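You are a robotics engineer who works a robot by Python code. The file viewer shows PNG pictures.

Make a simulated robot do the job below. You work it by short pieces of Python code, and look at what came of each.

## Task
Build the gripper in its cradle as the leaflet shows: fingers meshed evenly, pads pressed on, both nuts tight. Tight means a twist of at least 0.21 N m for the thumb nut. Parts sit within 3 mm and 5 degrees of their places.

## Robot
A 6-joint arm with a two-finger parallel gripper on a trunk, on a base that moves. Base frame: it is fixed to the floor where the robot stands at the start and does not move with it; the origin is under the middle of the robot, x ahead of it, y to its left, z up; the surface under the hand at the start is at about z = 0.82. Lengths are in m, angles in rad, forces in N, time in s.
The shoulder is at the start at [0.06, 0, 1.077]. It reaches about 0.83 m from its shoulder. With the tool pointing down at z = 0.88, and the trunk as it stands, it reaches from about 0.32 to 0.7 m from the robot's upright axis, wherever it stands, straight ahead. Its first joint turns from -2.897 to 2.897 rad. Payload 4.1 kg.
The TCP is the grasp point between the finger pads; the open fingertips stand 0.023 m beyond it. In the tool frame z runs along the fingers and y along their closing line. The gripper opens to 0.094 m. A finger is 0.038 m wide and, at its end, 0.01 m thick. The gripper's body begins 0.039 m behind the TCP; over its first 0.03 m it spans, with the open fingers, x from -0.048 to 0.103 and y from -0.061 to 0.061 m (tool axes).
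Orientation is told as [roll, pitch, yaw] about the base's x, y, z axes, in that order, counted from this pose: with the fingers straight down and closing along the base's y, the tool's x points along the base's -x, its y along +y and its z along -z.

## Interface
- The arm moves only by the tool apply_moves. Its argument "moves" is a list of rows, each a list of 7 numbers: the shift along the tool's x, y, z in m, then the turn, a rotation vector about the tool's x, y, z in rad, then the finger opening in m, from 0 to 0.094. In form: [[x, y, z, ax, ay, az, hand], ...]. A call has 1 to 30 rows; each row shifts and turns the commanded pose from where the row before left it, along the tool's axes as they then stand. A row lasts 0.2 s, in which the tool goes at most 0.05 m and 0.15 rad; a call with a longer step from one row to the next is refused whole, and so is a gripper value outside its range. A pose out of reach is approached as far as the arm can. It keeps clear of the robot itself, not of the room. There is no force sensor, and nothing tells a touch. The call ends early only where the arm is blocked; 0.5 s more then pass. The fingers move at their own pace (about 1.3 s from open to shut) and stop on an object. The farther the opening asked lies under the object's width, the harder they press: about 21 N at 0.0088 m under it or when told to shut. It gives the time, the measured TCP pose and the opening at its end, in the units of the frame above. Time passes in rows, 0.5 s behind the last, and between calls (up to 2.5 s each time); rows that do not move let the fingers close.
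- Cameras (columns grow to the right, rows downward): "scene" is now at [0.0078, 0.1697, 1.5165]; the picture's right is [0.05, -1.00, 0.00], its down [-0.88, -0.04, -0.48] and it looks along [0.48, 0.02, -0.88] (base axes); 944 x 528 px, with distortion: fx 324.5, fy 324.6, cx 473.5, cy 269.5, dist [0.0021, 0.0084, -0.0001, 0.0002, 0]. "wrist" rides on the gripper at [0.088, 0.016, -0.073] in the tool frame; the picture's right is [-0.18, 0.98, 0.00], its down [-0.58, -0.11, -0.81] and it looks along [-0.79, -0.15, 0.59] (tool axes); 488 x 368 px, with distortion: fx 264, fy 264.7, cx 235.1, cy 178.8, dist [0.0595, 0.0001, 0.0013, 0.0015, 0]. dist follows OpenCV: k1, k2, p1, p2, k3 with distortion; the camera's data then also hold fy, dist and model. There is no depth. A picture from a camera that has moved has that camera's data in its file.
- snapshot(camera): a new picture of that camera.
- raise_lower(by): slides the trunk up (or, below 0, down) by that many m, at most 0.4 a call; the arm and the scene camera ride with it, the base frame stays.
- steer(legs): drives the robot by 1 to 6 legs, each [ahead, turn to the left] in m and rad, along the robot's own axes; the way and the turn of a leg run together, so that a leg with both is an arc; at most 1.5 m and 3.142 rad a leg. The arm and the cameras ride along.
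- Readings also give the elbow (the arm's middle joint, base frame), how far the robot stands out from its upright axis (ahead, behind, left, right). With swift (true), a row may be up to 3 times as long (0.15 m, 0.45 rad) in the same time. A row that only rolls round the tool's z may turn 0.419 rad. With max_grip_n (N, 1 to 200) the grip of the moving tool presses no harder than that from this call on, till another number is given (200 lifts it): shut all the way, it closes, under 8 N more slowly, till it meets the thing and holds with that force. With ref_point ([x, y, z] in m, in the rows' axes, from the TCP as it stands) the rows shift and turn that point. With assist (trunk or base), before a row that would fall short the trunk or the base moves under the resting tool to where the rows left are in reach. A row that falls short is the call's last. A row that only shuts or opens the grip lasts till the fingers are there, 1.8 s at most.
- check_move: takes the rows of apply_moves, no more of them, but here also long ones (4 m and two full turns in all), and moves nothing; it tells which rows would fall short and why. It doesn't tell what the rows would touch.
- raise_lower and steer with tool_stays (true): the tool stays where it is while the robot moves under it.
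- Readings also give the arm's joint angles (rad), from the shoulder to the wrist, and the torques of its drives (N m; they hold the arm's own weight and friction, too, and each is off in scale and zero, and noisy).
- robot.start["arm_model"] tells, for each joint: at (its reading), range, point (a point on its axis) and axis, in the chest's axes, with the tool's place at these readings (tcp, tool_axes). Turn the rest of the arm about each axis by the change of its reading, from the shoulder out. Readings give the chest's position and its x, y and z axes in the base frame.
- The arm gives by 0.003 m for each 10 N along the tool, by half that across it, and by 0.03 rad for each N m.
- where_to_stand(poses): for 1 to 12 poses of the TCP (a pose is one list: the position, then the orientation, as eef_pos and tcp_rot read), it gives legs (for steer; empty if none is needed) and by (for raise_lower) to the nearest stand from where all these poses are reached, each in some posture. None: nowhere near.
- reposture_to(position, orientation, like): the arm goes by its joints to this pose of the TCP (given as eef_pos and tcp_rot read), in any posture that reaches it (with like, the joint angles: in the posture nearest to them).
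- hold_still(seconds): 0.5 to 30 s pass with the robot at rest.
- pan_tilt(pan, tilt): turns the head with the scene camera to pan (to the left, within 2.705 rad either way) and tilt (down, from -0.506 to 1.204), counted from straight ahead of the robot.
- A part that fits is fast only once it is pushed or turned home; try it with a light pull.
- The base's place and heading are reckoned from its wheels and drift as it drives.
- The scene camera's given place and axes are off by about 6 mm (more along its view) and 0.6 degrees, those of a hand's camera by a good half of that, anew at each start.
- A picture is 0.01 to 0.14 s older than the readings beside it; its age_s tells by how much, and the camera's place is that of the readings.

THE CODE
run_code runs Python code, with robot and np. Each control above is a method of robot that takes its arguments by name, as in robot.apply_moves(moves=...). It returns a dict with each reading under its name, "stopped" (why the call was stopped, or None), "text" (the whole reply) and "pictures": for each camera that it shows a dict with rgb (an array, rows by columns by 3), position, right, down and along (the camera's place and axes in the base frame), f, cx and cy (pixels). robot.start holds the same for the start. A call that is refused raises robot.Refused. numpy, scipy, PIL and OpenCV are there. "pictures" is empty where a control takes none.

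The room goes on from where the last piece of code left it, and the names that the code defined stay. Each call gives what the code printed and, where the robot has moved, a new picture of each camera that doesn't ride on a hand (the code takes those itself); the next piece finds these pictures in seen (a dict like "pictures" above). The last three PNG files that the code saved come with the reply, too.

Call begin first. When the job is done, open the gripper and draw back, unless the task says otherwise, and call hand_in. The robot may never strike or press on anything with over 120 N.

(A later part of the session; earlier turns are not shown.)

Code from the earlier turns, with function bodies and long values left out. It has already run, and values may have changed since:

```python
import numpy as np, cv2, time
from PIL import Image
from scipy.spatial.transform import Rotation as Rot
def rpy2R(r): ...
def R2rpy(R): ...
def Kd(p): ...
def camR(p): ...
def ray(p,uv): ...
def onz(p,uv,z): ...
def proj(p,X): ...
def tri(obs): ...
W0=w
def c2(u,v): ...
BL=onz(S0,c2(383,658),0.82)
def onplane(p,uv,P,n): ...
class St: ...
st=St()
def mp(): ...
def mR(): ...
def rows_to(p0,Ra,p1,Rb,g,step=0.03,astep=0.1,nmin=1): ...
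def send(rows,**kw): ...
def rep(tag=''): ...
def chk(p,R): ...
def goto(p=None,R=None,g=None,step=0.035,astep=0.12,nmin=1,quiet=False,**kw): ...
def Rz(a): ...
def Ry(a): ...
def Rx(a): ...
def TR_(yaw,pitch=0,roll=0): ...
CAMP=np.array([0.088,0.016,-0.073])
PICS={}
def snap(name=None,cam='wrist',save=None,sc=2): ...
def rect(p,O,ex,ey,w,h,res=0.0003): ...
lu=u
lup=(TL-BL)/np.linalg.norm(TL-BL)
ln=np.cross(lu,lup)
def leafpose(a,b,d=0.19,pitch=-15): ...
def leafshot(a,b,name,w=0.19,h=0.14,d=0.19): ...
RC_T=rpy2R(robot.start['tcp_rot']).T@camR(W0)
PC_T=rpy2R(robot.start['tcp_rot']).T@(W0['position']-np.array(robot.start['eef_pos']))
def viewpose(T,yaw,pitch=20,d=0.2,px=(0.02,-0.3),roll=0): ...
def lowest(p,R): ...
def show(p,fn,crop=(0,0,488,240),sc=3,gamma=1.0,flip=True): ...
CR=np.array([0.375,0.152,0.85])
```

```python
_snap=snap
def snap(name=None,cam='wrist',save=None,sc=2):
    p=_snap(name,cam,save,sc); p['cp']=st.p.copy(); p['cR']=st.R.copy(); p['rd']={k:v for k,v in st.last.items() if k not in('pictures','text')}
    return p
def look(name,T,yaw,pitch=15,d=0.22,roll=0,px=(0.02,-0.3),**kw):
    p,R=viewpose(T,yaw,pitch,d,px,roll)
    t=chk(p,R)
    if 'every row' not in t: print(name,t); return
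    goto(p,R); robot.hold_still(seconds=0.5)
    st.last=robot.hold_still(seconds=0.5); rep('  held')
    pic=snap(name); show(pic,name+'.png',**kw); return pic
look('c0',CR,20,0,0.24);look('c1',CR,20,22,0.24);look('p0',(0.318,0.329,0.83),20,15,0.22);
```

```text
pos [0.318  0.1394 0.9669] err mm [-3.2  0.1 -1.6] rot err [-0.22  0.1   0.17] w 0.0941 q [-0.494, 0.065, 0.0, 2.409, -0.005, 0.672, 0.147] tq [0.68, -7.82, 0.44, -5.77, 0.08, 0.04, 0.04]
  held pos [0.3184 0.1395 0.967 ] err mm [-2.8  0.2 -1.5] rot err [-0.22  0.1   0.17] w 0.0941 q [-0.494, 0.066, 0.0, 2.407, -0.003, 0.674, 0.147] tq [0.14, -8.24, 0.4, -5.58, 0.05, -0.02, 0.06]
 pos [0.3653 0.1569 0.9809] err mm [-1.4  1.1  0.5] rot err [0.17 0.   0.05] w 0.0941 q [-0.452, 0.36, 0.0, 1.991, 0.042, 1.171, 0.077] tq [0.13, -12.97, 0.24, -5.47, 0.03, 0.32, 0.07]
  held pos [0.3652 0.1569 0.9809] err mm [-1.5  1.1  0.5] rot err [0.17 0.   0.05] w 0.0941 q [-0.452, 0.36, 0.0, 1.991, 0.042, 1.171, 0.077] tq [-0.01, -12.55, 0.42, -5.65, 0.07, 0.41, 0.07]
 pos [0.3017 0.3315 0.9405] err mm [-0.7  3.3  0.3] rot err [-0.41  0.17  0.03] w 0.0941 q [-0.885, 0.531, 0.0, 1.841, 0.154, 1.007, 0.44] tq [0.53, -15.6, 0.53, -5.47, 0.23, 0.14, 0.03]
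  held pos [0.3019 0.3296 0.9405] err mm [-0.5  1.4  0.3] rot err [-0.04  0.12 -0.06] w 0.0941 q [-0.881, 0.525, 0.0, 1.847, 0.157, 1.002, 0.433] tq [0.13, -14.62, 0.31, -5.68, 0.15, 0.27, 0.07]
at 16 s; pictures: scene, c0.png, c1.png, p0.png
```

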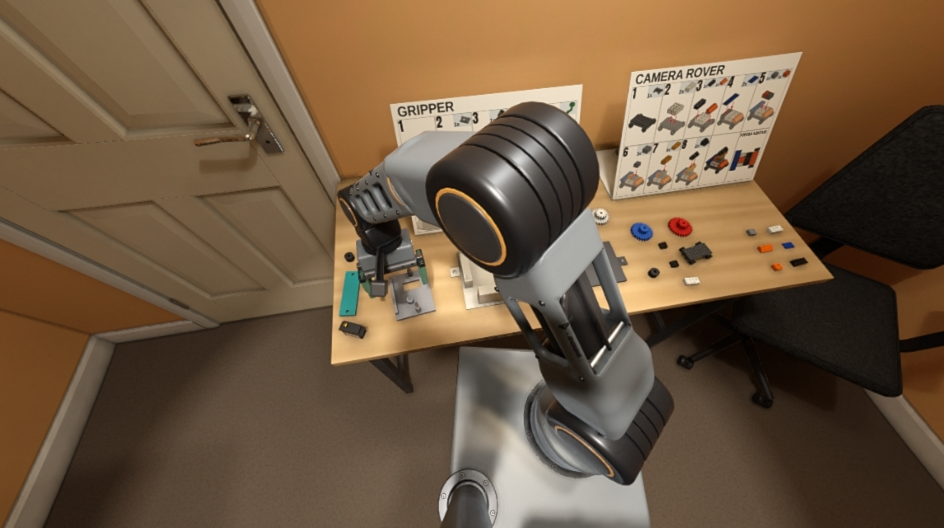

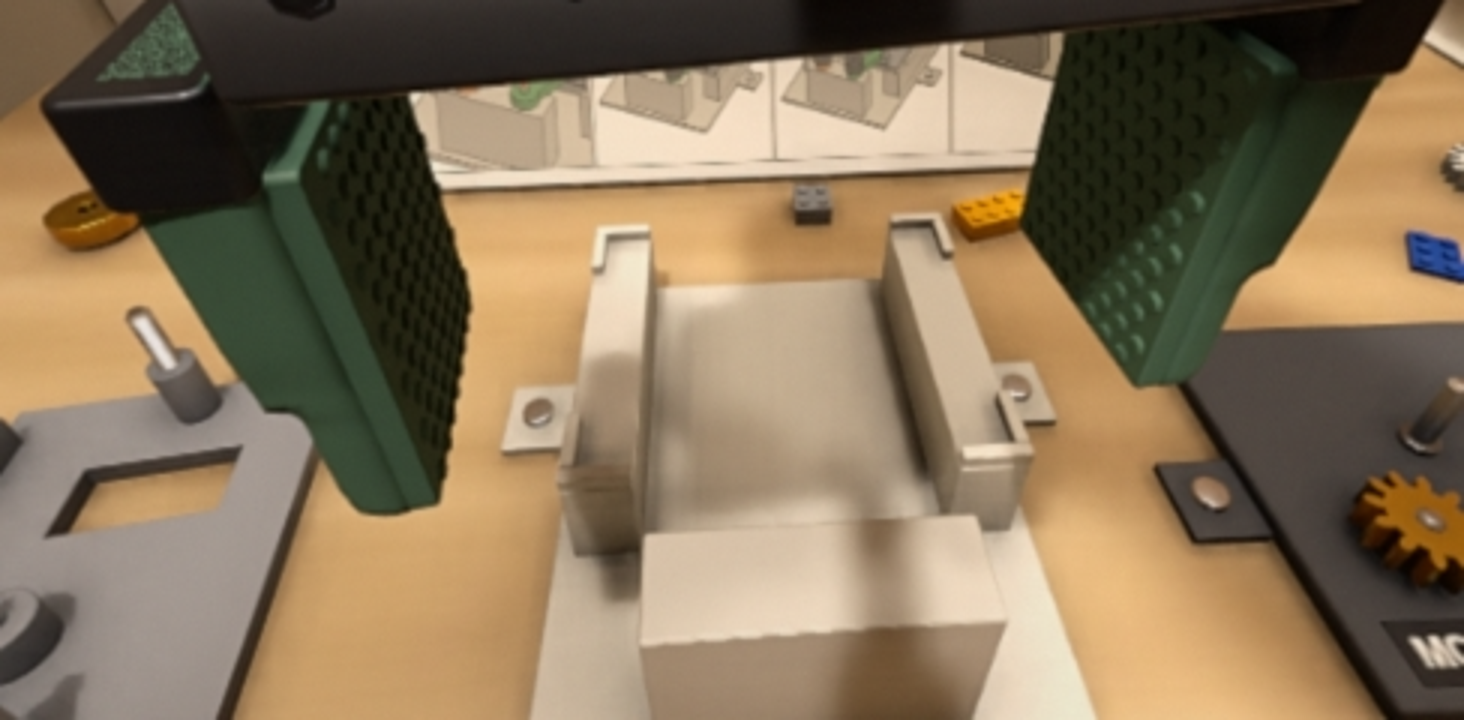

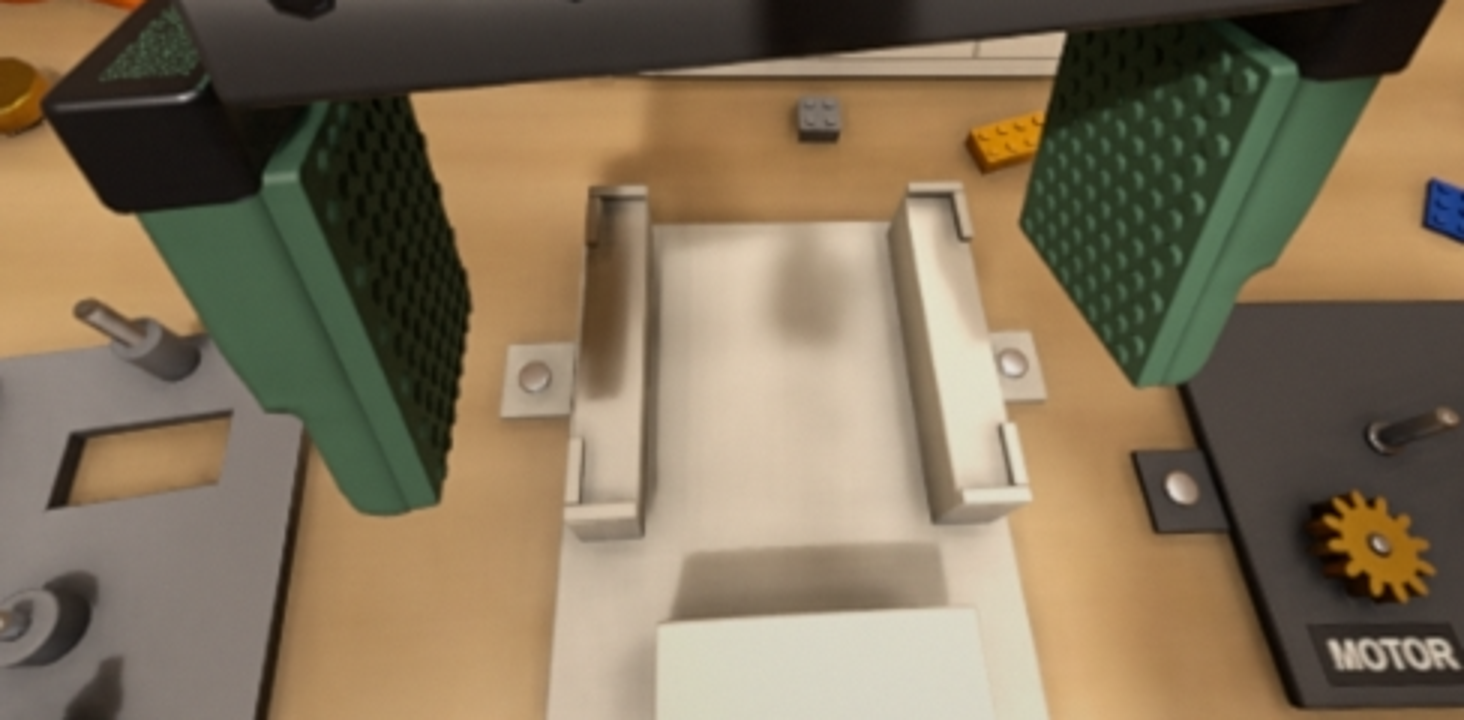

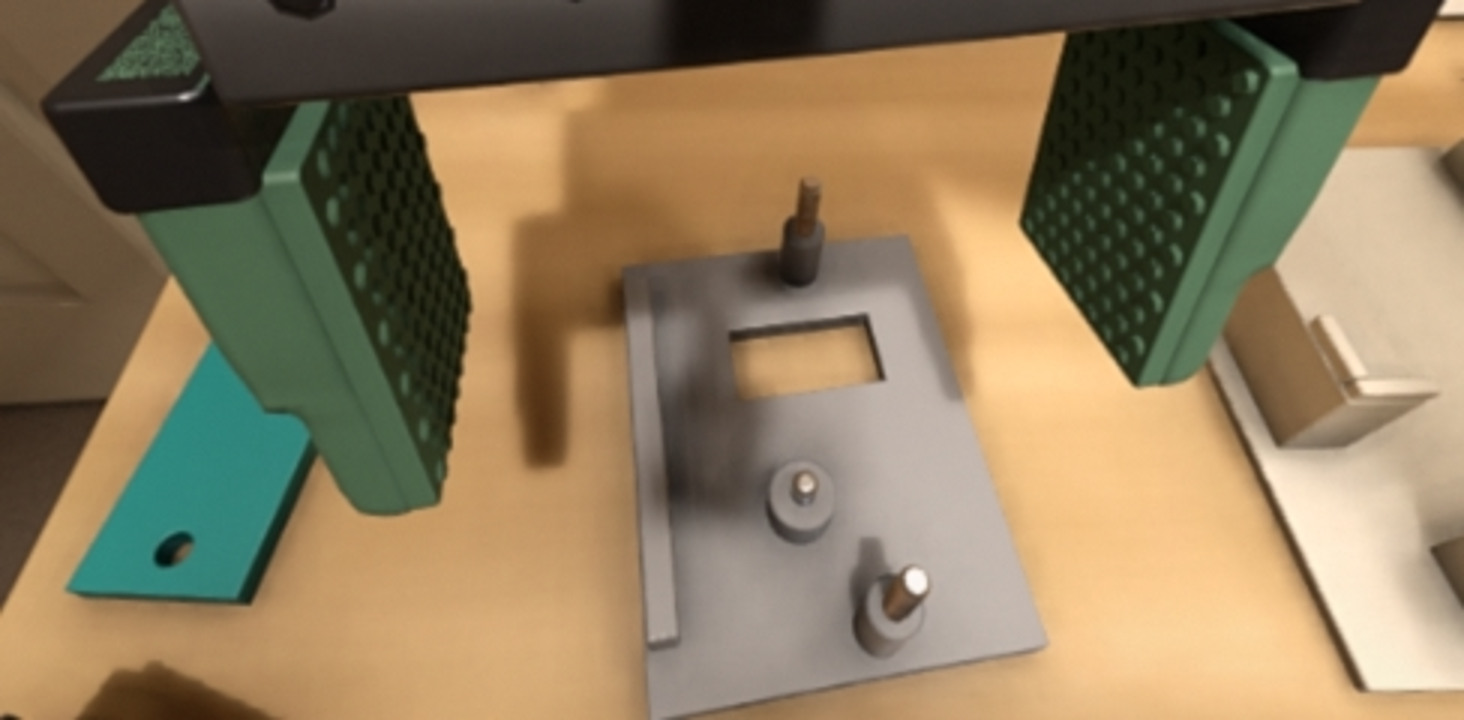

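```python
GP=np.array([(x,y,.023) for x in(-.019,.019) for y in (-.06,.06)]+[(x,y,z) for x in(-.05,.11) for y in (-.075,.075) for z in(-.039,-.1)]+[(x,y,-.22) for x in(-.05,.05) for y in(-.05,.05)])
def clear(p,R):
    P=GP@R.T+p
    return ((P-BL)@ln).min(),P[:,2].min()
rng=np.random.default_rng(1)
cands=[]
goto([0.42,0.2,1.06],TR_(20,0))
while len(cands)<26:
    yaw=rng.uniform(-35,70);pi=rng.uniform(-45,10);ro=rng.uniform(-30,30);d=rng.uniform(0.22,0.3)
    T=BL+lu*rng.uniform(0.15,0.27)+lup*rng.uniform(0.1,0.17)
    p,R=viewpose(T,yaw,pi,d,(0.02,-0.3),ro)
    c,z=clear(p,R)
    dr=(T-(p+R@CAMP))/d
    if c<0.055 or z<0.94 or -dr@ln<0.68: continue
    cands.append((p,R,yaw,pi,ro))
order=[];cur=(st.p,st.R);rem=list(range(len(cands)))
while rem:
    i=min(rem,key=lambda i:np.linalg.norm(cands[i][0]-cur[0])*3+Rot.from_matrix(cur[1].T@cands[i][1]).magnitude()); rem.remove(i); order.append(i); cur=cands[i]
CAL=[]
for k,i in enumerate(order):
    p,R,yaw,pi,ro=cands[i]
    t=chk(p,R)
    if 'every row' not in t: print('skip',k,t[:100]); continue
    rv=Rot.from_matrix(st.R.T@R).as_rotvec()
    cs=[clear(st.p+(p-st.p)*s,st.R@Rot.from_rotvec(rv*s).as_matrix()) for s in np.linspace(0,1,8)]
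    if min(c[0] for c in cs)<0.045 or min(c[1] for c in cs)<0.92: print('skip path',k); continue
    goto(p,R,quiet=True,astep=0.09); st.last=robot.hold_still(seconds=1.0)
    print(k,round(yaw),round(pi),round(ro),np.round((mp()-st.p)*1e3,1),st.last['joint angles'],st.last['chest position'])
    snap('cal%d'%k); CAL.append('cal%d'%k)
ims=[PICS[n]['rgb'][239::-1,::-1] for n in CAL]
while len(ims)%4: ims.append(ims[0]*0)
Image.fromarray(np.vstack([np.hstack(ims[i:i+4]) for i in range(0,len(ims),4)])).save('a.png')
```

```text
pos [0.4204 0.2019 1.0625] err mm [0.4 1.9 2.5] rot err [-0.04  0.11 -0.06] w 0.0941 q [-0.511, 0.218, 0.0, 1.871, -0.002, 1.056, 0.164] tq [0.07, -11.51, 0.25, -7.15, -0.07, 0.1, 0.11]
0 18 -2 -12 [-1.5  3.3 -0.3] [-0.449, 0.36, 0.0, 1.695, -0.246, 1.098, 0.251] [0.0004, 0.0006, 1.0767]
1 19 7 -21 [-3.4  1.1  1.2] [-0.583, 0.543, 0.0, 1.344, -0.33, 1.48, 0.3] [0.0004, 0.0006, 1.0767]
2 35 -7 -20 [0.1 0.9 0. ] [-0.531, 0.459, 0.0, 1.578, -0.408, 0.997, 0.138] [0.0004, 0.0006, 1.0767]
3 31 -11 -28 [ 1.   0.6 -0.7] [-0.497, 0.204, 0.0, 1.918, -0.628, 0.902, 0.368] [0.0004, 0.0006, 1.0767]
4 37 -17 -25 [-2.6  2.3  0.8] [-0.59, 0.246, 0.0, 2.1, -0.782, 0.62, 0.618] [0.0004, 0.0006, 1.0767]
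5 44 -21 -17 [-0.2  1.9 -0.7] [-0.489, 0.077, 0.0, 2.203, -0.45, 0.482, 0.145] [0.0004, 0.0006, 1.0767]
6 38 -35 -6 [-0.6  2.   3.2] [-0.251, 0.258, 0.0, 2.175, 0.927, 0.159, -1.251] [0.0004, 0.0006, 1.0767]
7 38 -38 -7 [-0.4  1.7  2.1] [-0.077, 0.164, 0.0, 2.304, 1.393, 0.237, -1.861] [0.0004, 0.0006, 1.0767]
8 19 -39 7 [-0.8 -0.2  1.4] [-0.079, 0.051, 0.0, 2.32, 1.124, 0.318, -1.311] [0.0004, 0.0006, 1.0767]
9 27 -31 20 [ 0.8 -0.3  1.9] [0.077, 0.3, 0.0, 1.97, 0.853, 0.81, -1.241] [0.0004, 0.0006, 1.0767]
10 66 -23 -12 [0.3 0.8 0.5] [-0.119, 0.155, 0.0, 2.019, 0.401, 0.607, -1.286] [0.0004, 0.0006, 1.0767]
11 62 -11 -23 [-1.8  2.1  2.3] [-0.319, 0.281, 0.0, 2.046, -0.398, 0.435, -0.403] [0.0004, 0.0006, 1.0767]
12 31 -7 1 [ 0.8  0.8 -0.6] [-0.257, 0.41, 0.0, 1.546, 0.061, 1.077, -0.304] [0.0004, 0.0006, 1.0767]
13 0 -2 -12 [-1.3  3.5  0.8] [-0.539, 0.564, 0.0, 1.388, -0.201, 1.281, 0.618] [0.0004, 0.0006, 1.0767]
14 10 -7 -21 [-0.4  1.3 -1.1] [-0.656, 0.536, 0.0, 1.578, -0.421, 1.126, 0.703] [0.0004, 0.0006, 1.0767]
15 5 -17 -29 [ 0.2  1.8 -1.6] [-0.56, 0.452, 0.0, 1.794, -0.703, 1.009, 0.965] [0.0004, 0.0006, 1.0767]
16 -22 -33 4 [ 1.2  1.7 -1. ] [-0.506, 0.274, 0.0, 2.04, -0.813, 0.548, 1.513] [0.0004, 0.0006, 1.0767]
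17 -14 -31 15 [-0.3  0.8  0.8] [-0.375, 0.18, 0.0, 2.094, -0.257, 0.295, 0.768] [0.0004, 0.0006, 1.0767]
18 -12 -10 18 [1.  0.5 0.6] [-0.344, 0.138, 0.0, 1.953, 0.264, 0.754, 0.37] [0.0004, 0.0006, 1.0767]
19 -19 0 11 [ 2.   0.2 -1.3] [-0.363, 0.372, 0.0, 1.522, 0.159, 1.131, 0.644] [0.0004, 0.0006, 1.0767]
20 -14 9 15 [4.5 1.8 0.2] [-0.131, 0.534, 0.0, 1.435, 0.33, 1.239, 0.279] [0.0004, 0.0006, 1.0767]
21 -24 -10 -7 [-0.   0.9 -0.6] [-0.496, 0.466, 0.0, 1.522, -0.239, 1.155, 1.023] [0.0004, 0.0005, 1.0767]
22 -15 -23 -16 [ 0.9 -0.3  0.1] [-0.7, 0.489, 0.0, 1.52, -0.531, 1.199, 1.239] [0.0004, 0.0006, 1.0767]
23 -21 -24 -10 [-1.4 -1.4  0.9] [-0.709, 0.426, 0.0, 1.77, -0.546, 0.974, 1.431] [0.0004, 0.0006, 1.0767]
24 -12 -22 -2 [-0.1  0.9  0.2] [-0.648, 0.253, 0.0, 1.997, -0.497, 0.723, 1.218] [0.0004, 0.0006, 1.0767]
25 -31 -35 10 [ 0.9  0.5 -0.5] [-0.719, 0.326, 0.0, 1.909, -0.84, 0.7, 1.813] [0.0004, 0.0006, 1.0767]
at 77 s; pictures: scene, a.png
```

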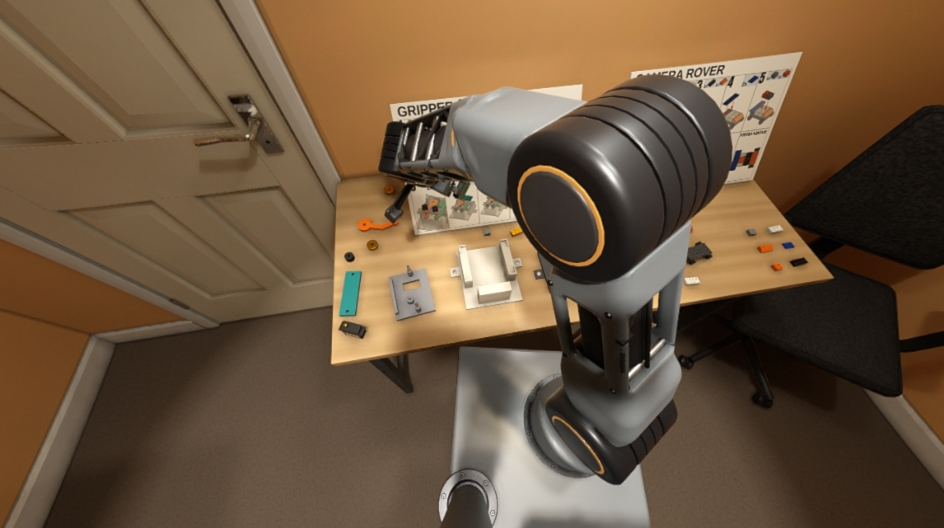

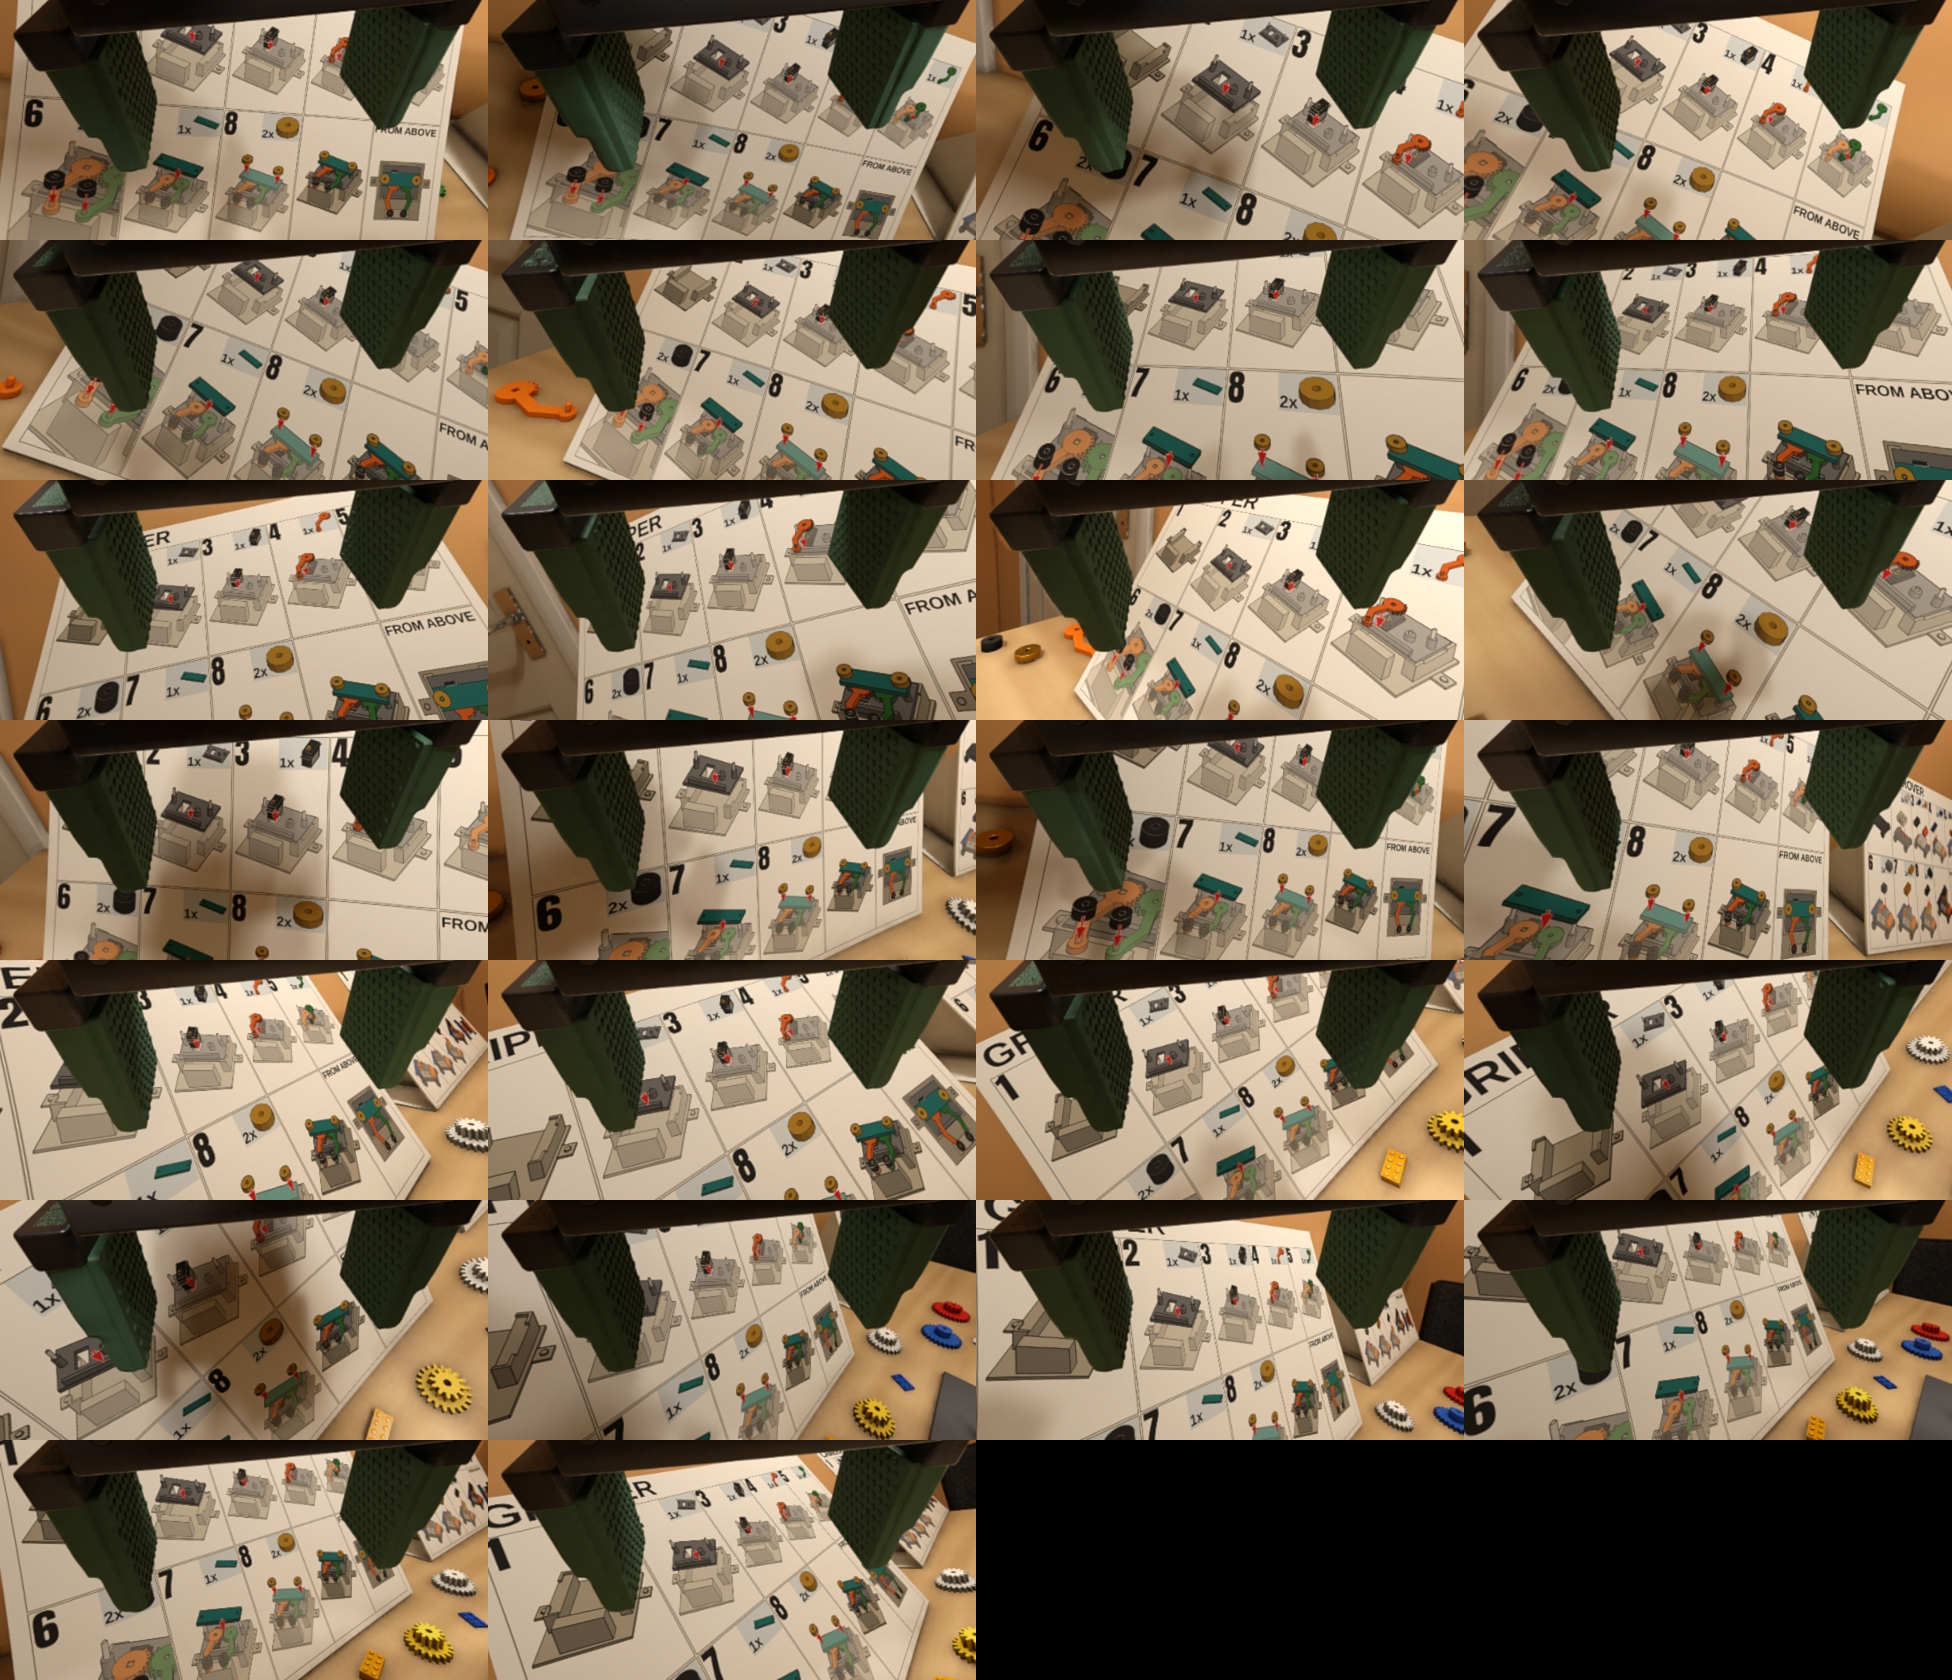

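```python
from scipy.optimize import least_squares
from scipy.sparse import lil_matrix
import os; print(os.cpu_count())
def f3(pts): return np.array([(487-(x+.5)/3+.5,239-(y+.5)/3+.5) for x,y in pts])
GM=np.ones((368,488),np.uint8); GM[236:]=0
poly=f3([(150,-20),(30,100),(100,225),(135,230),(255,420),(285,425),(345,528),(400,528),(452,515),(483,300),(420,105),(1050,45),(1008,225),(1130,398),(1200,392),(1250,290),(1285,275),(1385,90),(1420,80),(1464,0),(1464,-20)])
cv2.fillPoly(GM,[np.round(poly).astype(np.int32)],0)
names=CAL+['L45','L910','L78','L67','L23']
res=0.0005; LW,LH=0.42,0.30
def rectg(p,O,ex,ey):
    xs=np.arange(int(LW/res))*res; ys=np.arange(int(LH/res))*res
    X=O[None,None]+xs[None,:,None]*ex+ys[:,None,None]*ey
    uv=fproj(p,X.reshape(-1,3)).reshape(len(ys),len(xs),2).astype(np.float32)
    g=np.log(cv2.cvtColor(p['rgb'],cv2.COLOR_RGB2GRAY).astype(np.float32)+15)
    im=cv2.remap(g,uv[...,0],uv[...,1],cv2.INTER_CUBIC)
    m=cv2.remap(GM,uv[...,0],uv[...,1],cv2.INTER_NEAREST)
    im=im-cv2.GaussianBlur(im*m,(0,0),8)/np.maximum(cv2.GaussianBlur(m.astype(np.float32),(0,0),8),1e-3)
    sc=np.sqrt(np.abs(np.gradient(uv[...,0],axis=0)*np.gradient(uv[...,1],axis=1)-np.gradient(uv[...,0],axis=1)*np.gradient(uv[...,1],axis=0)))
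    return (im*m).astype(np.float32),m,sc
def cproj(c,p):
    z=np.maximum(c[:,2],1e-3); x=c[:,0]/z;y=c[:,1]/z; r2=x*x+y*y; k1,k2,p1,p2,k3=p['dist']
    f=1+k1*r2+k2*r2*r2
    return np.c_[(x*f+2*p1*x*y+p2*(r2+2*x*x))*p['f']+p['cx'],(y*f+p1*(r2+2*y*y)+2*p2*x*y)*p['fy']+p['cy']]
def fproj(p,X): return cproj((np.array(X,float).reshape(-1,3)-p['position'])@camR(p),p)
def withpose(p,pos,Rc):
    q=dict(p); q['position']=np.array(pos); q['right'],q['down'],q['along']=Rc[:,0],Rc[:,1],Rc[:,2]; return q
def subpix(c):
    _,mx,_,(x,y)=cv2.minMaxLoc(c)
    if x in(0,c.shape[1]-1) or y in (0,c.shape[0]-1): return None
    g=np.array([c[y,x+1]-c[y,x-1],c[y+1,x]-c[y-1,x]])/2
    H=np.array([[c[y,x+1]-2*c[y,x]+c[y,x-1],(c[y+1,x+1]-c[y+1,x-1]-c[y-1,x+1]+c[y-1,x-1])/4],[0,c[y+1,x]-2*c[y,x]+c[y-1,x]]]);H[1,0]=H[0,1]
    if np.linalg.det(H)<=0: return None
    d=-np.linalg.solve(H,g)
    if np.abs(d).max()>1: return None
    return x+d[0],y+d[1],mx
def match(views,O,ex,ey,S):
    Rr=[rectg(p,O,ex,ey) for p in views]; h=14
    er=[cv2.erode(m,np.ones((2*h+3,2*h+3),np.uint8),borderValue=0) for _,m,_ in Rr]
    best=np.argmax([e*s for e,(_,_,s) in zip(er,Rr)],axis=0)
    cm=np.zeros(best.shape,np.float32)
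    for k,(im,m,s) in enumerate(Rr): cm+=cv2.cornerMinEigenVal(im,15,5)*(best==k)*er[k]
    pts=[];c=cm.copy()
    while len(pts)<160:
        _,mx,_,(x,y)=cv2.minMaxLoc(c); cv2.circle(c,(x,y),16,0,-1)
        if x>h+S and y>h+S and x<c.shape[1]-h-S-1 and y<c.shape[0]-h-S-1: pts.append((x,y))
    obs=[];P=[]
    for (x,y) in pts:
        k0=best[y,x]; t=Rr[k0][0][y-h:y+h+1,x-h:x+h+1]; o=[]
        for k,(im,m,s) in enumerate(Rr):
            if not er[k][y,x] or s[y,x]<0.3: continue
            q=subpix(cv2.matchTemplate(im[y-h-S:y+h+S+1,x-h-S:x+h+S+1],t,cv2.TM_CCOEFF_NORMED))
            if q is None or q[2]<0.8: continue
            xx,yy=x-S+q[0],y-S+q[1]
            if not er[k][int(yy),int(xx)]: continue
            o.append((k,len(P),*fproj(views[k],O+xx*res*ex+yy*res*ey)[0]))
        if len(o)>=4: obs+=o; P.append((x*res,y*res))
    return np.array(obs),np.array(P)
def ba(views,obs,P,O,ex,ey):
    n=len(views);vi=obs[:,0].astype(int);pi=obs[:,1].astype(int)
    pos0=np.array([p['position'] for p in views]);Rs0=np.array([camR(p) for p in views])
    def un(x):
        v=x[:6*n].reshape(n,6); return pos0+v[:,:3]*1e-3,Rot.from_rotvec(v[:,3:]*1e-2).as_matrix()@Rs0,P+x[6*n:].reshape(-1,2)*1e-3
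    def f(x):
        pos,Rs,Q=un(x); X=O+Q[pi,:1]*ex+Q[pi,1:]*ey
        c=np.einsum('ni,nij->nj',X-pos[vi],Rs[vi])
        return np.r_[(cproj(c,views[0])-obs[:,2:]).ravel(),x[6*n:]*0.003]
    J=lil_matrix((2*len(obs)+P.size,6*n+P.size),dtype=int)
    for i in range(len(obs)):
        J[2*i:2*i+2,6*vi[i]:6*vi[i]+6]=1;J[2*i:2*i+2,6*n+2*pi[i]:6*n+2*pi[i]+2]=1
    for i in range(P.size): J[2*len(obs)+i,6*n+i]=1
    s=least_squares(f,np.zeros(6*n+P.size),jac_sparsity=J,loss='soft_l1',f_scale=0.2,max_nfev=60,x_scale='jac')
    e=np.linalg.norm(f(s.x)[:2*len(obs)].reshape(-1,2),axis=1); print(len(obs),len(P),'med',np.median(e),'90%',np.percentile(e,90),np.bincount(vi))
    pos,Rs,Q=un(s.x)
    return [withpose(p,a,b) for p,a,b in zip(views,pos,Rs)]
views=[PICS[n] for n in names]; O=BL+lup*LH
t0=time.time()
for S in (22,6,4):
    obs,P=match(views,O,lu,-lup,S); views=ba(views,obs,P,O,lu,-lup); print(time.time()-t0)
```

```text
2
1710 135 med 0.05711065052847909 90% 0.12393692052835004 [70 76 48 59 48 60 49 81 76 75 63 30 54 72 71 48 58 68 59 67 43 45 67 46 59 68 11 34 36 32 37]
5.418682336807251
1580 127 med 0.049379962258296405 90% 0.1133231629316277 [65 72 47 54 46 58 43 77 74 69 58 29 50 64 65 44 51 62 57 60 36 40 60 43 53 62 14 33 28 30 36]
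9.190343856811523
1596 127 med 0.049722903206753585 90% 0.11374914029315097 [65 72 47 55 47 58 44 78 75 70 57 29 50 66 64 45 52 63 57 61 37 41 61 45 54 63 14 34 27 29 36]
14.735046625137329
at 77 s; pictures: none, as the robot has not moved
```

```python
AM=robot.start['arm_model']
def FK(q,chest):
    p=np.array(AM['tcp']);R=np.array(AM['tool_axes']).T
    for j in range(6,-1,-1):
        a=np.array(AM['axis'][j]); 
        if not a.any(): continue
        Q=Rot.from_rotvec(a/np.linalg.norm(a)*(q[j]-AM['at'][j])).as_matrix(); o=np.array(AM['point'][j])
        p=o+Q@(p-o);R=Q@R
    return p+np.array(chest),R
vs=[(v,PICS[n]) for v,n in zip(views,names) if n in CAL]
def src(p,kind):
    if kind=='cam': Rt=camR(p)@RC_T.T; return p['position']-Rt@PC_T,Rt
    if kind=='tcp': return p['tp'],p['tR']
    if kind=='cmd': return p['cp'],p['cR']
    if kind=='fk': return FK(p['q'],p['rd']['chest position'])
HE={}
for kind in('cam','tcp','cmd','fk'):
    T=[src(p,kind) for v,p in vs]
    def f(x):
        G=Rot.from_rotvec(x[3:6]).as_matrix(); Hc=Rot.from_rotvec(x[10:13]).as_matrix()@RC_T; o=[]
        for (tp,tR),(v,p) in zip(T,vs):
            cp=(G@(v['position']-O))*(1+x[6])+O+x[:3]; cR=G@camR(v)
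            Rt=cR@Hc.T; pt=cp-Rt@(PC_T+x[7:10])
            o+=list((pt-tp)*1e3)+list(Rot.from_matrix(Rt@tR.T).as_rotvec()*300)
        return np.array(o)
    s=least_squares(f,np.zeros(13)); e=f(s.x).reshape(-1,6)
    cov=np.linalg.inv(s.jac.T@s.jac)*(e**2).mean()
    print(kind,'rms mm',e[:,:3].std(0),'deg',np.degrees(e[:,3:].std(0)/300),'\n  dpos',s.x[7:10]*1e3,'+-',np.sqrt(np.diag(cov))[7:10]*1e3,'drot',np.degrees(s.x[10:13]),'scale',s.x[6])
    HE[kind]=(PC_T+s.x[7:10],Rot.from_rotvec(s.x[10:13]).as_matrix()@RC_T); print('  ',HE[kind][0])
    if kind in('cam',): print(np.round(e,2))
```

```text
cam rms mm [0.5854 0.6741 0.6109] deg [0.0943 0.0486 0.0624] 
  dpos [-5.1637  2.2147  2.2969] +- [0.3977 0.2613 0.5588] drot [-0.4949  0.3615 -0.0451] scale -0.026144189147965072
   [ 0.0813  0.0209 -0.0704]
[[-0.77  0.01 -0.15  0.29 -0.09  0.35]
 [-1.12 -0.21 -0.56 -0.3   0.27 -0.15]
 [-0.02 -0.24  0.47  0.08 -0.04 -0.4 ]
 [ 0.23  0.58  0.66  0.35 -0.11 -0.22]
 [-0.47  1.01  0.69  0.06 -0.3   0.31]
 [-0.15 -0.13  0.56  0.09  0.13 -0.58]
 [ 0.18 -0.73  0.02 -0.16 -0.14 -0.31]
 [-0.32  0.33 -0.17  0.72 -0.16 -0.45]
 [-0.8  -0.79  0.51  0.1  -0.48 -0.21]
 [ 0.21 -0.58 -0.32  0.11 -0.24 -0.03]
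 [ 0.58  0.23 -0.91  0.09 -0.12  0.18]
 [ 0.57 -0.55 -0.92 -0.51  0.4  -0.14]
 [ 0.55  0.63  0.51  0.02 -0.1   0.2 ]
 [-0.73 -0.42 -1.27  0.05 -0.02 -0.26]
 [-0.54 -0.43  0.07 -0.48 -0.21 -0.41]
 [ 0.73  0.66  0.81 -0.14  0.19 -0.15]
 [ 0.14 -0.53 -0.74  0.06 -0.12 -0.24]
 [-0.52 -0.99  0.12 -0.25 -0.09  0.05]
 [ 0.87  1.64 -0.69 -0.16  0.47  0.29]
 [ 1.09  0.03 -0.96  0.17  0.54  0.34]
 [ 0.63  0.61  0.51  0.01 -0.09 -0.53]
 [-0.57  0.53  0.48  2.    0.42  0.47]
 [-0.13  0.85 -0.27 -0.41 -0.1   0.03]
 [-0.19 -1.36  0.48 -0.54 -0.13  0.27]
 [-0.23 -0.01  0.61 -0.14 -0.01  0.5 ]
 [ 0.77 -0.13  0.45 -0.57 -0.37  0.5 ]]
tcp rms mm [0.6395 0.6379 0.6084] deg [0.0935 0.0591 0.0808] 
  dpos [-4.5777 -0.498   3.2821] +- [0.4123 0.2698 0.5781] drot [-0.4848  0.2886 -0.2182] scale -0.032394360391786885
   [ 0.0819  0.0182 -0.0694]
cmd rms mm [1.1638 1.0236 0.9206] deg [0.1308 0.1292 0.1041] 
  dpos [-5.9106  0.6679  3.0748] +- [0.6689 0.438  0.9382] drot [-0.504   0.292  -0.0716] scale -0.03402810420627352
   [ 0.0806  0.0193 -0.0696]
fk rms mm [0.1872 0.3672 0.3822] deg [0.0649 0.0582 0.0619] 
  dpos [-4.0608 -0.0896  1.71  ] +- [0.2507 0.1646 0.3519] drot [-0.4533  0.3555 -0.2198] scale -0.024996720865980957
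   [ 0.0824  0.0186 -0.071 ]
at 77 s; pictures: none, as the robot has not moved
```

```python
for kind in ('tcp','fk'):
    pc,Rc=HE[kind]
    X=np.array([(x,y,0.023) for y in(-.047,.047) for x in(-.019,.019)])
    uv=cproj((X-pc)@Rc,W0); print(kind,np.round(np.c_[(487.5-uv[:,0])*3-.5,(239.5-uv[:,1])*3-.5]).tolist())
uv=cproj((X-PC_T)@RC_T,W0); print('nom',np.round(np.c_[(487.5-uv[:,0])*3-.5,(239.5-uv[:,1])*3-.5]).tolist())
for n,p in PICS.items():
    a,R=FK(p['q'],p['rd']['chest position']) if 'rd' in p else FK(p['q'],robot.start['chest position'])
    print(n,np.round((p['tp']-a)*1e3,1),np.round(np.degrees(Rot.from_matrix(p['tR']@R.T).as_rotvec()),2), np.round((a-p['cp'])*1e3,1) if 'cp' in p else '')
m=np.median([PICS[n]['rgb'] for n in ('c0','c1','p0')],axis=0).astype(np.uint8)
a=Image.fromarray(m[::-1,::-1][128:]).crop((80,60,180,190)).resize((800,1040),Image.BICUBIC)
b=Image.fromarray(m[::-1,::-1][128:]).crop((330,10,430,140)).resize((800,1040),Image.BICUBIC)
Image.fromarray(np.hstack([a,b])).save('a.png')
```

```text
tcp [[1012.0, 224.0], [1132.0, 392.0], [475.0, 294.0], [442.0, 508.0]]
fk [[1011.0, 227.0], [1128.0, 395.0], [479.0, 297.0], [449.0, 509.0]]
nom [[994.0, 227.0], [1104.0, 387.0], [477.0, 293.0], [448.0, 495.0]]
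L45 [ 0.4 -0.  -0.3] [-0.06 -0.01 -0.05] 
L910 [-1.2 -0.9 -0.1] [ 0.02  0.12 -0.  ] 
L78 [-0.1 -0.6 -0.1] [-0.01  0.05 -0.04] 
L67 [ 0.7 -1.1  0.9] [-0.17 -0.01 -0.04] 
L23 [-0.7 -0.8 -0.2] [-0.15 -0.02  0.03] 
c0 [-0.1  0.3 -0. ] [ 0.02 -0.12  0.15] [-2.7 -0.1 -1.5]
c1 [-0.9  0.3  0.2] [ 0.07  0.09 -0.07] [-0.6  0.7  0.3]
p0 [-0.6 -1.2 -0.6] [-0.05  0.11  0.01] [0.1 2.6 0.9]
cal0 [-0.6 -0.8  0.9] [ 0.06 -0.11 -0.  ] [-0.9  4.2 -1.2]
cal1 [-1.2 -1.4  0.6] [ 0.02 -0.01 -0.04] [-2.2  2.5  0.6]
cal2 [-0.4 -0.6 -0. ] [-0.01 -0.15 -0.11] [0.6 1.5 0. ]
cal3 [ 0.1 -0.5 -0.9] [0.01 0.13 0.08] [1.  1.1 0.2]
cal4 [-1.1 -1.5  0.4] [-0.   -0.08  0.09] [-1.5  3.8  0.4]
cal5 [ 0.1 -1.3 -0.3] [-0.09  0.04  0.08] [-0.3  3.2 -0.4]
cal6 [-0.4 -0.1  1.1] [-0.12 -0.04 -0.08] [-0.2  2.2  2.1]
cal7 [-0.2  0.2 -0.1] [ 0.06 -0.01 -0.01] [-0.1  1.4  2.1]
cal8 [-1.9 -1.3  0.9] [-0.14 -0.08 -0.15] [1.1 1.1 0.5]
cal9 [-0.6 -1.2  0.3] [-0.04  0.01 -0.01] [1.5 1.  1.6]
cal10 [-2.  -0.3 -0.2] [-0.03 -0.01 -0.11] [2.3 1.1 0.7]
cal11 [-0.7  1.8  1.7] [-0.11 -0.09 -0.06] [-1.1  0.3  0.6]
cal12 [ 0.4 -1.8 -1. ] [ 0.08  0.1  -0.03] [0.4 2.6 0.4]
cal13 [-0.5  0.8  1.6] [ 0.09 -0.13  0.15] [-0.8  2.7 -0.8]
cal14 [-1.  -1.3 -0.4] [-0.02  0.06 -0.08] [ 0.5  2.6 -0.7]
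cal15 [-1.  -0.2  0.3] [-0.06 -0.02 -0.2 ] [ 1.3  2.  -1.8]
cal16 [-0.1 -0.5 -0. ] [0.08 0.01 0.08] [ 1.3  2.2 -1. ]
cal17 [-1.8 -0.   1.4] [-0.03  0.    0.19] [ 1.5  0.8 -0.6]
cal18 [-0.3 -0.5  0.1] [ 0.05 -0.07 -0.01] [1.4 1.  0.6]
cal19 [-0.3 -1.5 -0.7] [-0.   -0.01  0.02] [ 2.3  1.7 -0.6]
cal20 [-0.   0.1  0.4] [0.01 0.1  0.04] [ 4.6  1.7 -0.2]
cal21 [-0.2 -0.8  0.4] [-0.1   0.02  0.02] [ 0.2  1.8 -1. ]
cal22 [-0.4 -0.9 -0. ] [0.15 0.05 0.04] [1.3 0.6 0.2]
cal23 [-0.3 -1.9  1.8] [ 0.03  0.03 -0.05] [-1.2  0.5 -0.9]
cal24 [ 1.  -1.7  0.4] [-0.01 -0.02 -0.09] [-1.   2.6 -0.2]
cal25 [-0.7 -0.4  0.3] [ 0.06 -0.03 -0.01] [ 1.6  0.9 -0.9]
at 77 s; pictures: a.png
```

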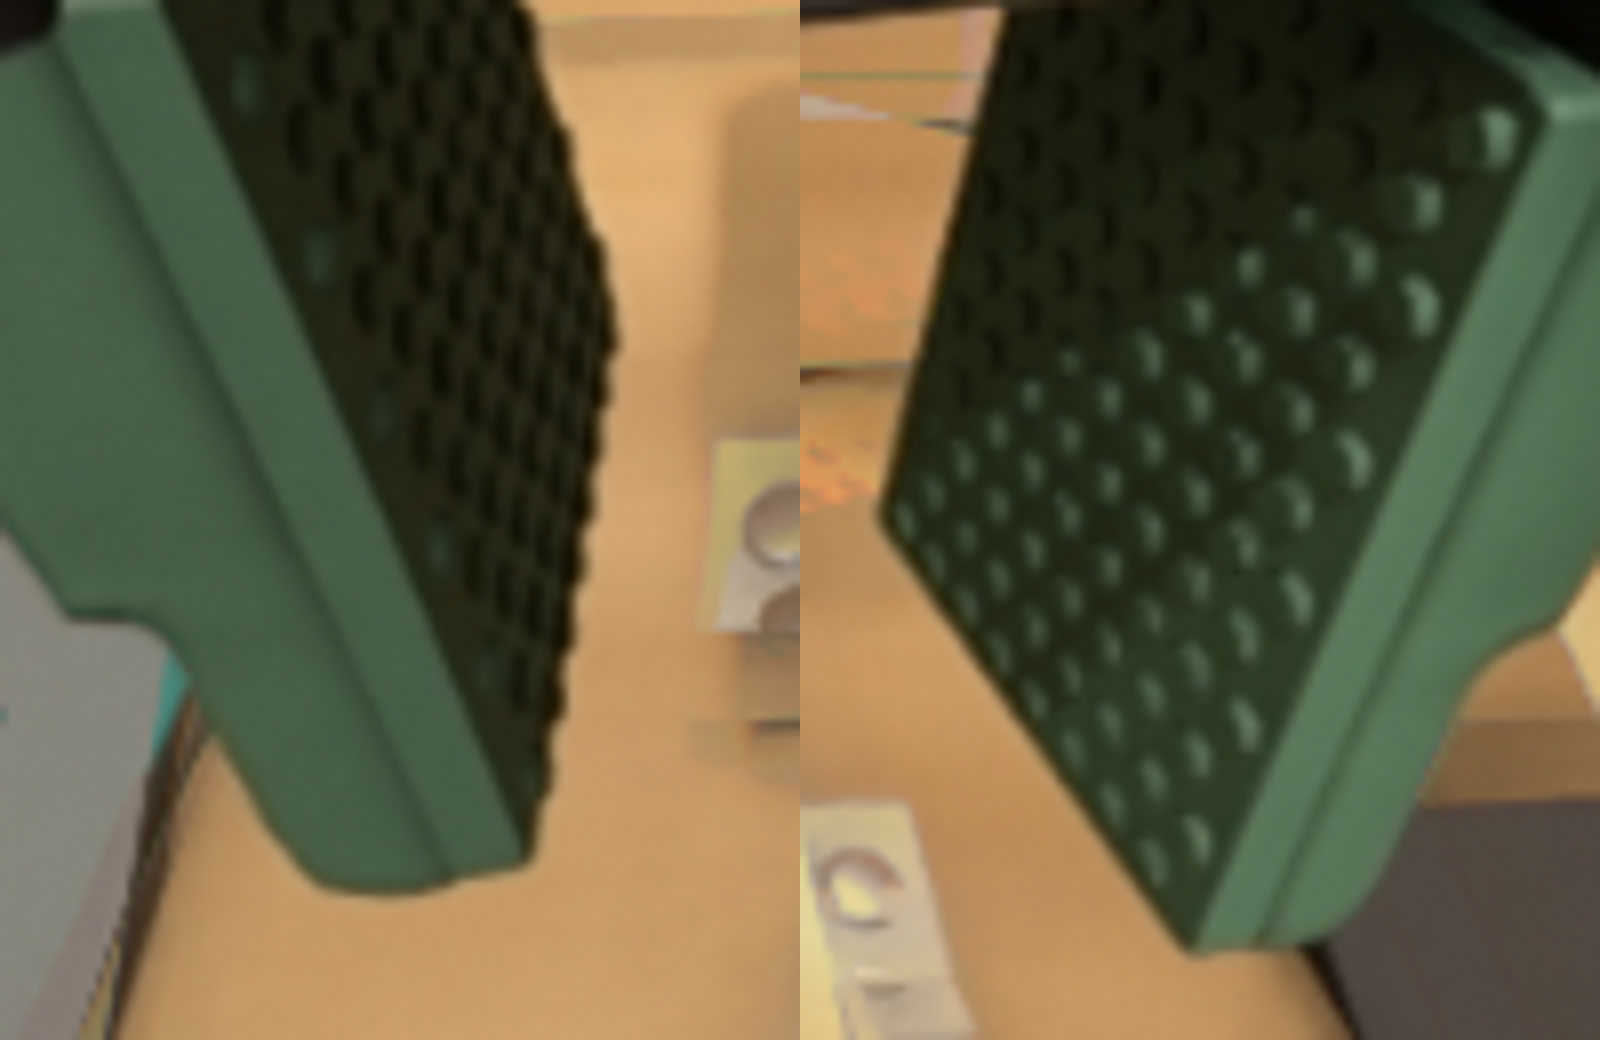

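```python
PC_T,RC_T=HE['fk']
def fk(): return FK(st.last['joint angles'],[0.0004,0.0006,st.last['chest position'][2]])
def recal(p):
    tp,tR=FK(p['q'],[0.0004,0.0006,p['rd']['chest position'][2]] if 'rd' in p else [0.0004,0.0006,1.0767])
    p['fp'],p['fR']=tp,tR
    Rc=tR@RC_T; p['position']=tp+tR@PC_T; p['right'],p['down'],p['along']=Rc[:,0],Rc[:,1],Rc[:,2]; return p
for p in PICS.values(): recal(p)
def snap(name=None,cam='wrist'):
    p=_snap(name,cam); p['cp']=st.p.copy(); p['cR']=st.R.copy(); p['rd']={k:v for k,v in st.last.items() if k not in('pictures','text')}
    return recal(p) if cam=='wrist' else p
def rep(tag=''):
    r=st.last;p,R=fk()
    print(tag,'fk',p,'err',np.round((p-st.p)*1e3,1),'rot',np.round(np.degrees(Rot.from_matrix(R@st.R.T).as_rotvec()),2),'w',r['gripper_width'],'q',r['joint angles'],'tq',r['joint torques'])
def hold(s=0.5): st.last=robot.hold_still(seconds=s)
goto([0.42,0.2,1.03],TR_(12,0))
goto([0.38,0.15,0.96]); hold(1); rep()
for ax in range(3):
    p0=fk()[0];c0=st.p.copy(); out=[]
    for d in [.5]*6+[-.5]*12+[.5]*6:
        e=np.zeros(3);e[ax]=d*1e-3
        goto(st.p+e,quiet=True); out.append(np.r_[(st.p-c0)[ax],fk()[0]-p0]*1e3)
    print('axis',ax); print(np.round(np.array(out).T,1))
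```

```text
fk [0.4212 0.2023 1.0303] err [1.2 2.3 0.3] rot [ 0.28 -0.02  0.04] w 0.0941 q [-0.508, 0.26, 0.0, 1.916, 0.005, 0.963, 0.295] tq [0.39, -11.81, 0.21, -7.03, 0.08, 0.07, 0.08]
 fk [0.3818 0.1527 0.9616] err [1.8 2.7 1.6] rot [ 0.3  -0.03 -0.21] w 0.0941 q [-0.44, 0.239, 0.0, 2.197, 0.007, 0.703, 0.229] tq [-0.2, -10.37, 0.44, -5.93, -0.06, 0.05, 0.11]
 fk [0.3812 0.153  0.9604] err [1.2 3.  0.4] rot [ 0.11  0.2  -0.07] w 0.0941 q [-0.442, 0.243, 0.0, 2.196, 0.005, 0.705, 0.23] tq [0.13, -10.89, 0.58, -5.84, 0.05, -0.04, 0.05]
axis 0
[[ 0.5  1.   1.5  2.   2.5  3.   2.5  2.   1.5  1.   0.5  0.  -0.5 -1.  -1.5 -2.  -2.5 -3.  -2.5 -2.  -1.5 -1.  -0.5  0. ]
 [ 0.   0.2  1.6  2.5  2.5  2.7  2.7  2.7  1.1  1.1  0.6 -0.7 -0.7 -1.7 -1.7 -1.7 -3.1 -3.9 -3.1 -3.3 -1.8 -1.3 -1.3  0. ]
 [ 0.   0.1 -0.   0.4  0.4 -1.1 -1.1 -1.1 -1.1 -1.1 -0.5 -0.4 -0.4 -0.4 -0.4 -0.4 -1.5 -1.5 -1.5 -1.6 -0.8 -1.4 -1.4 -0. ]
 [ 0.   0.7 -0.8 -0.8 -0.8 -1.  -1.  -1.  -1.1 -1.1  0.5 -1.2 -1.2  0.2  0.2  0.2 -0.2 -0.3 -0.2 -0.9  0.5 -1.  -1.  -0.6]]
axis 1
[[ 0.5  1.   1.5  2.   2.5  3.   2.5  2.   1.5  1.   0.5  0.  -0.5 -1.  -1.5 -2.  -2.5 -3.  -2.5 -2.  -1.5 -1.  -0.5  0. ]
 [ 0.2  0.6 -0.2 -0.2 -0.1 -0.1 -0.1 -0.1 -0.2 -0.   0.1  0.5 -1.1 -0.3 -0.3 -0.5 -0.2  0.3  0.3  0.3 -0.5 -0.2 -0.2 -0.2]
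 [ 0.1  0.3  0.3  0.3  1.1  1.1  1.1  1.1  0.3  0.4  0.  -1.3 -1.3 -2.5 -2.5 -3.  -3.6 -4.2 -4.2 -4.2 -3.  -2.4 -2.4 -2.4]
 [ 1.1  0.7  0.4  0.4  0.6  0.6  0.6  0.6  0.4 -0.8  0.4 -0.6  0.3  0.1  0.1 -0.4 -0.4  0.3  0.3  0.3 -0.4 -0.6 -0.6 -0.6]]
axis 2
[[ 0.5  1.   1.5  2.   2.5  3.   2.5  2.   1.5  1.   0.5  0.  -0.5 -1.  -1.5 -2.  -2.5 -3.  -2.5 -2.  -1.5 -1.  -0.5  0. ]
 [ 0.7  0.3  0.3  0.3  0.3 -0.3 -0.3 -1.1 -0.5 -0.2 -0.2 -0.2  0.1  0.1  0.1  0.4  0.4  0.4  0.1  0.1  0.1 -0.3 -0.7 -0.9]
 [ 0.3  0.9  0.9  0.9  0.9  0.7  0.7  1.8  1.4  1.5  1.5  1.5  1.6  1.6  1.6  1.8  1.8  1.8  1.6  1.6  1.6  2.2  2.   1.9]
 [ 1.9  2.6  2.6  2.6  2.6  3.9  3.9  2.1  2.1  0.5  0.5  0.5 -0.7 -0.6 -0.6 -1.4 -1.3 -1.3 -0.6 -0.6 -0.6  0.1  0.7  0. ]]
at 110 s; pictures: scene
```

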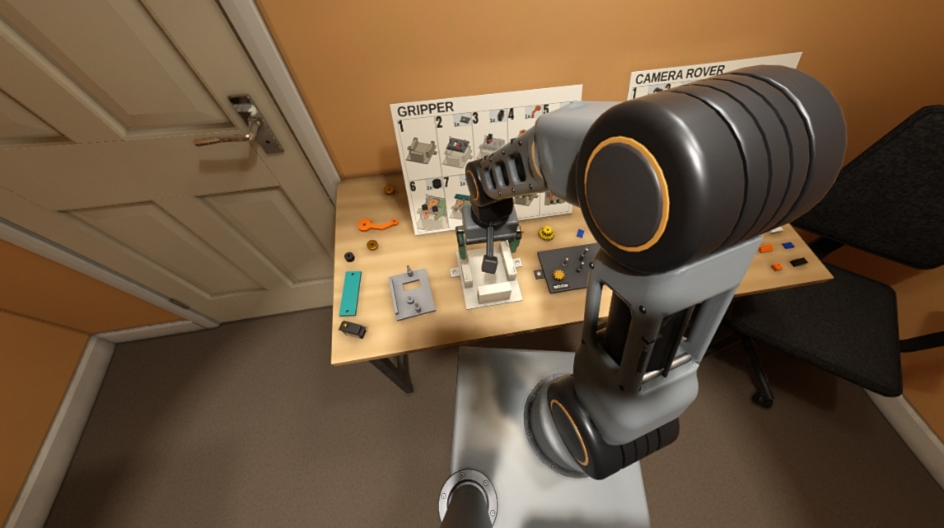

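```python
def look(name,T,yaw,pitch=15,d=0.22,roll=0,px=(0.02,-0.3),zmin=0.90,quiet=True):
    p,R=viewpose(T,yaw,pitch,d,px,roll)
    t=chk(p,R)
    if 'every row' not in t: print(name,t); return
    rv=Rot.from_matrix(st.R.T@R).as_rotvec()
    cs=[clear(st.p+(p-st.p)*s,st.R@Rot.from_rotvec(rv*s).as_matrix()) for s in np.linspace(0.05,1,8)]
    if min(c[1] for c in cs)<zmin or (min(c[0] for c in cs)<0.03 and p[1]<0.47): print(name,'too close',np.min(cs,0)); return
    goto(p,R,quiet=True,astep=0.1); hold(1)
    if not quiet: rep(name)
    return snap(name)
def sheet(ns,fn,cols=2,sc=2,gamma=1):
    ims=[cv2.resize(np.ascontiguousarray(PICS[n]['rgb'][239::-1,::-1]),None,fx=sc,fy=sc,interpolation=cv2.INTER_CUBIC) for n in ns if n in PICS]
    if gamma!=1: ims=[(255*(i/255.)**gamma).astype(np.uint8) for i in ims]
    for im,n in zip(ims,[n for n in ns if n in PICS]): cv2.putText(im,n,(5,22),0,0.7,(255,255,0),2)
    while len(ims)%cols: ims.append(ims[0]*0)
    Image.fromarray(np.vstack([np.hstack(ims[i:i+cols]) for i in range(0,len(ims),cols)])).save(fn)
CRc=np.array([0.378,0.142,0.85])
cn=[]
for k,(yaw,pi) in enumerate([(-25,15),(-70,0),(-110,15),(-45,5),(50,10),(100,0),(140,15),(180,5)]):
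    if look('cr%d'%k,CRc,yaw,pi,0.235) is not None: cn.append('cr%d'%k)
sheet(cn,'a.png')
```

```text
at 137 s; pictures: scene, a.png
```

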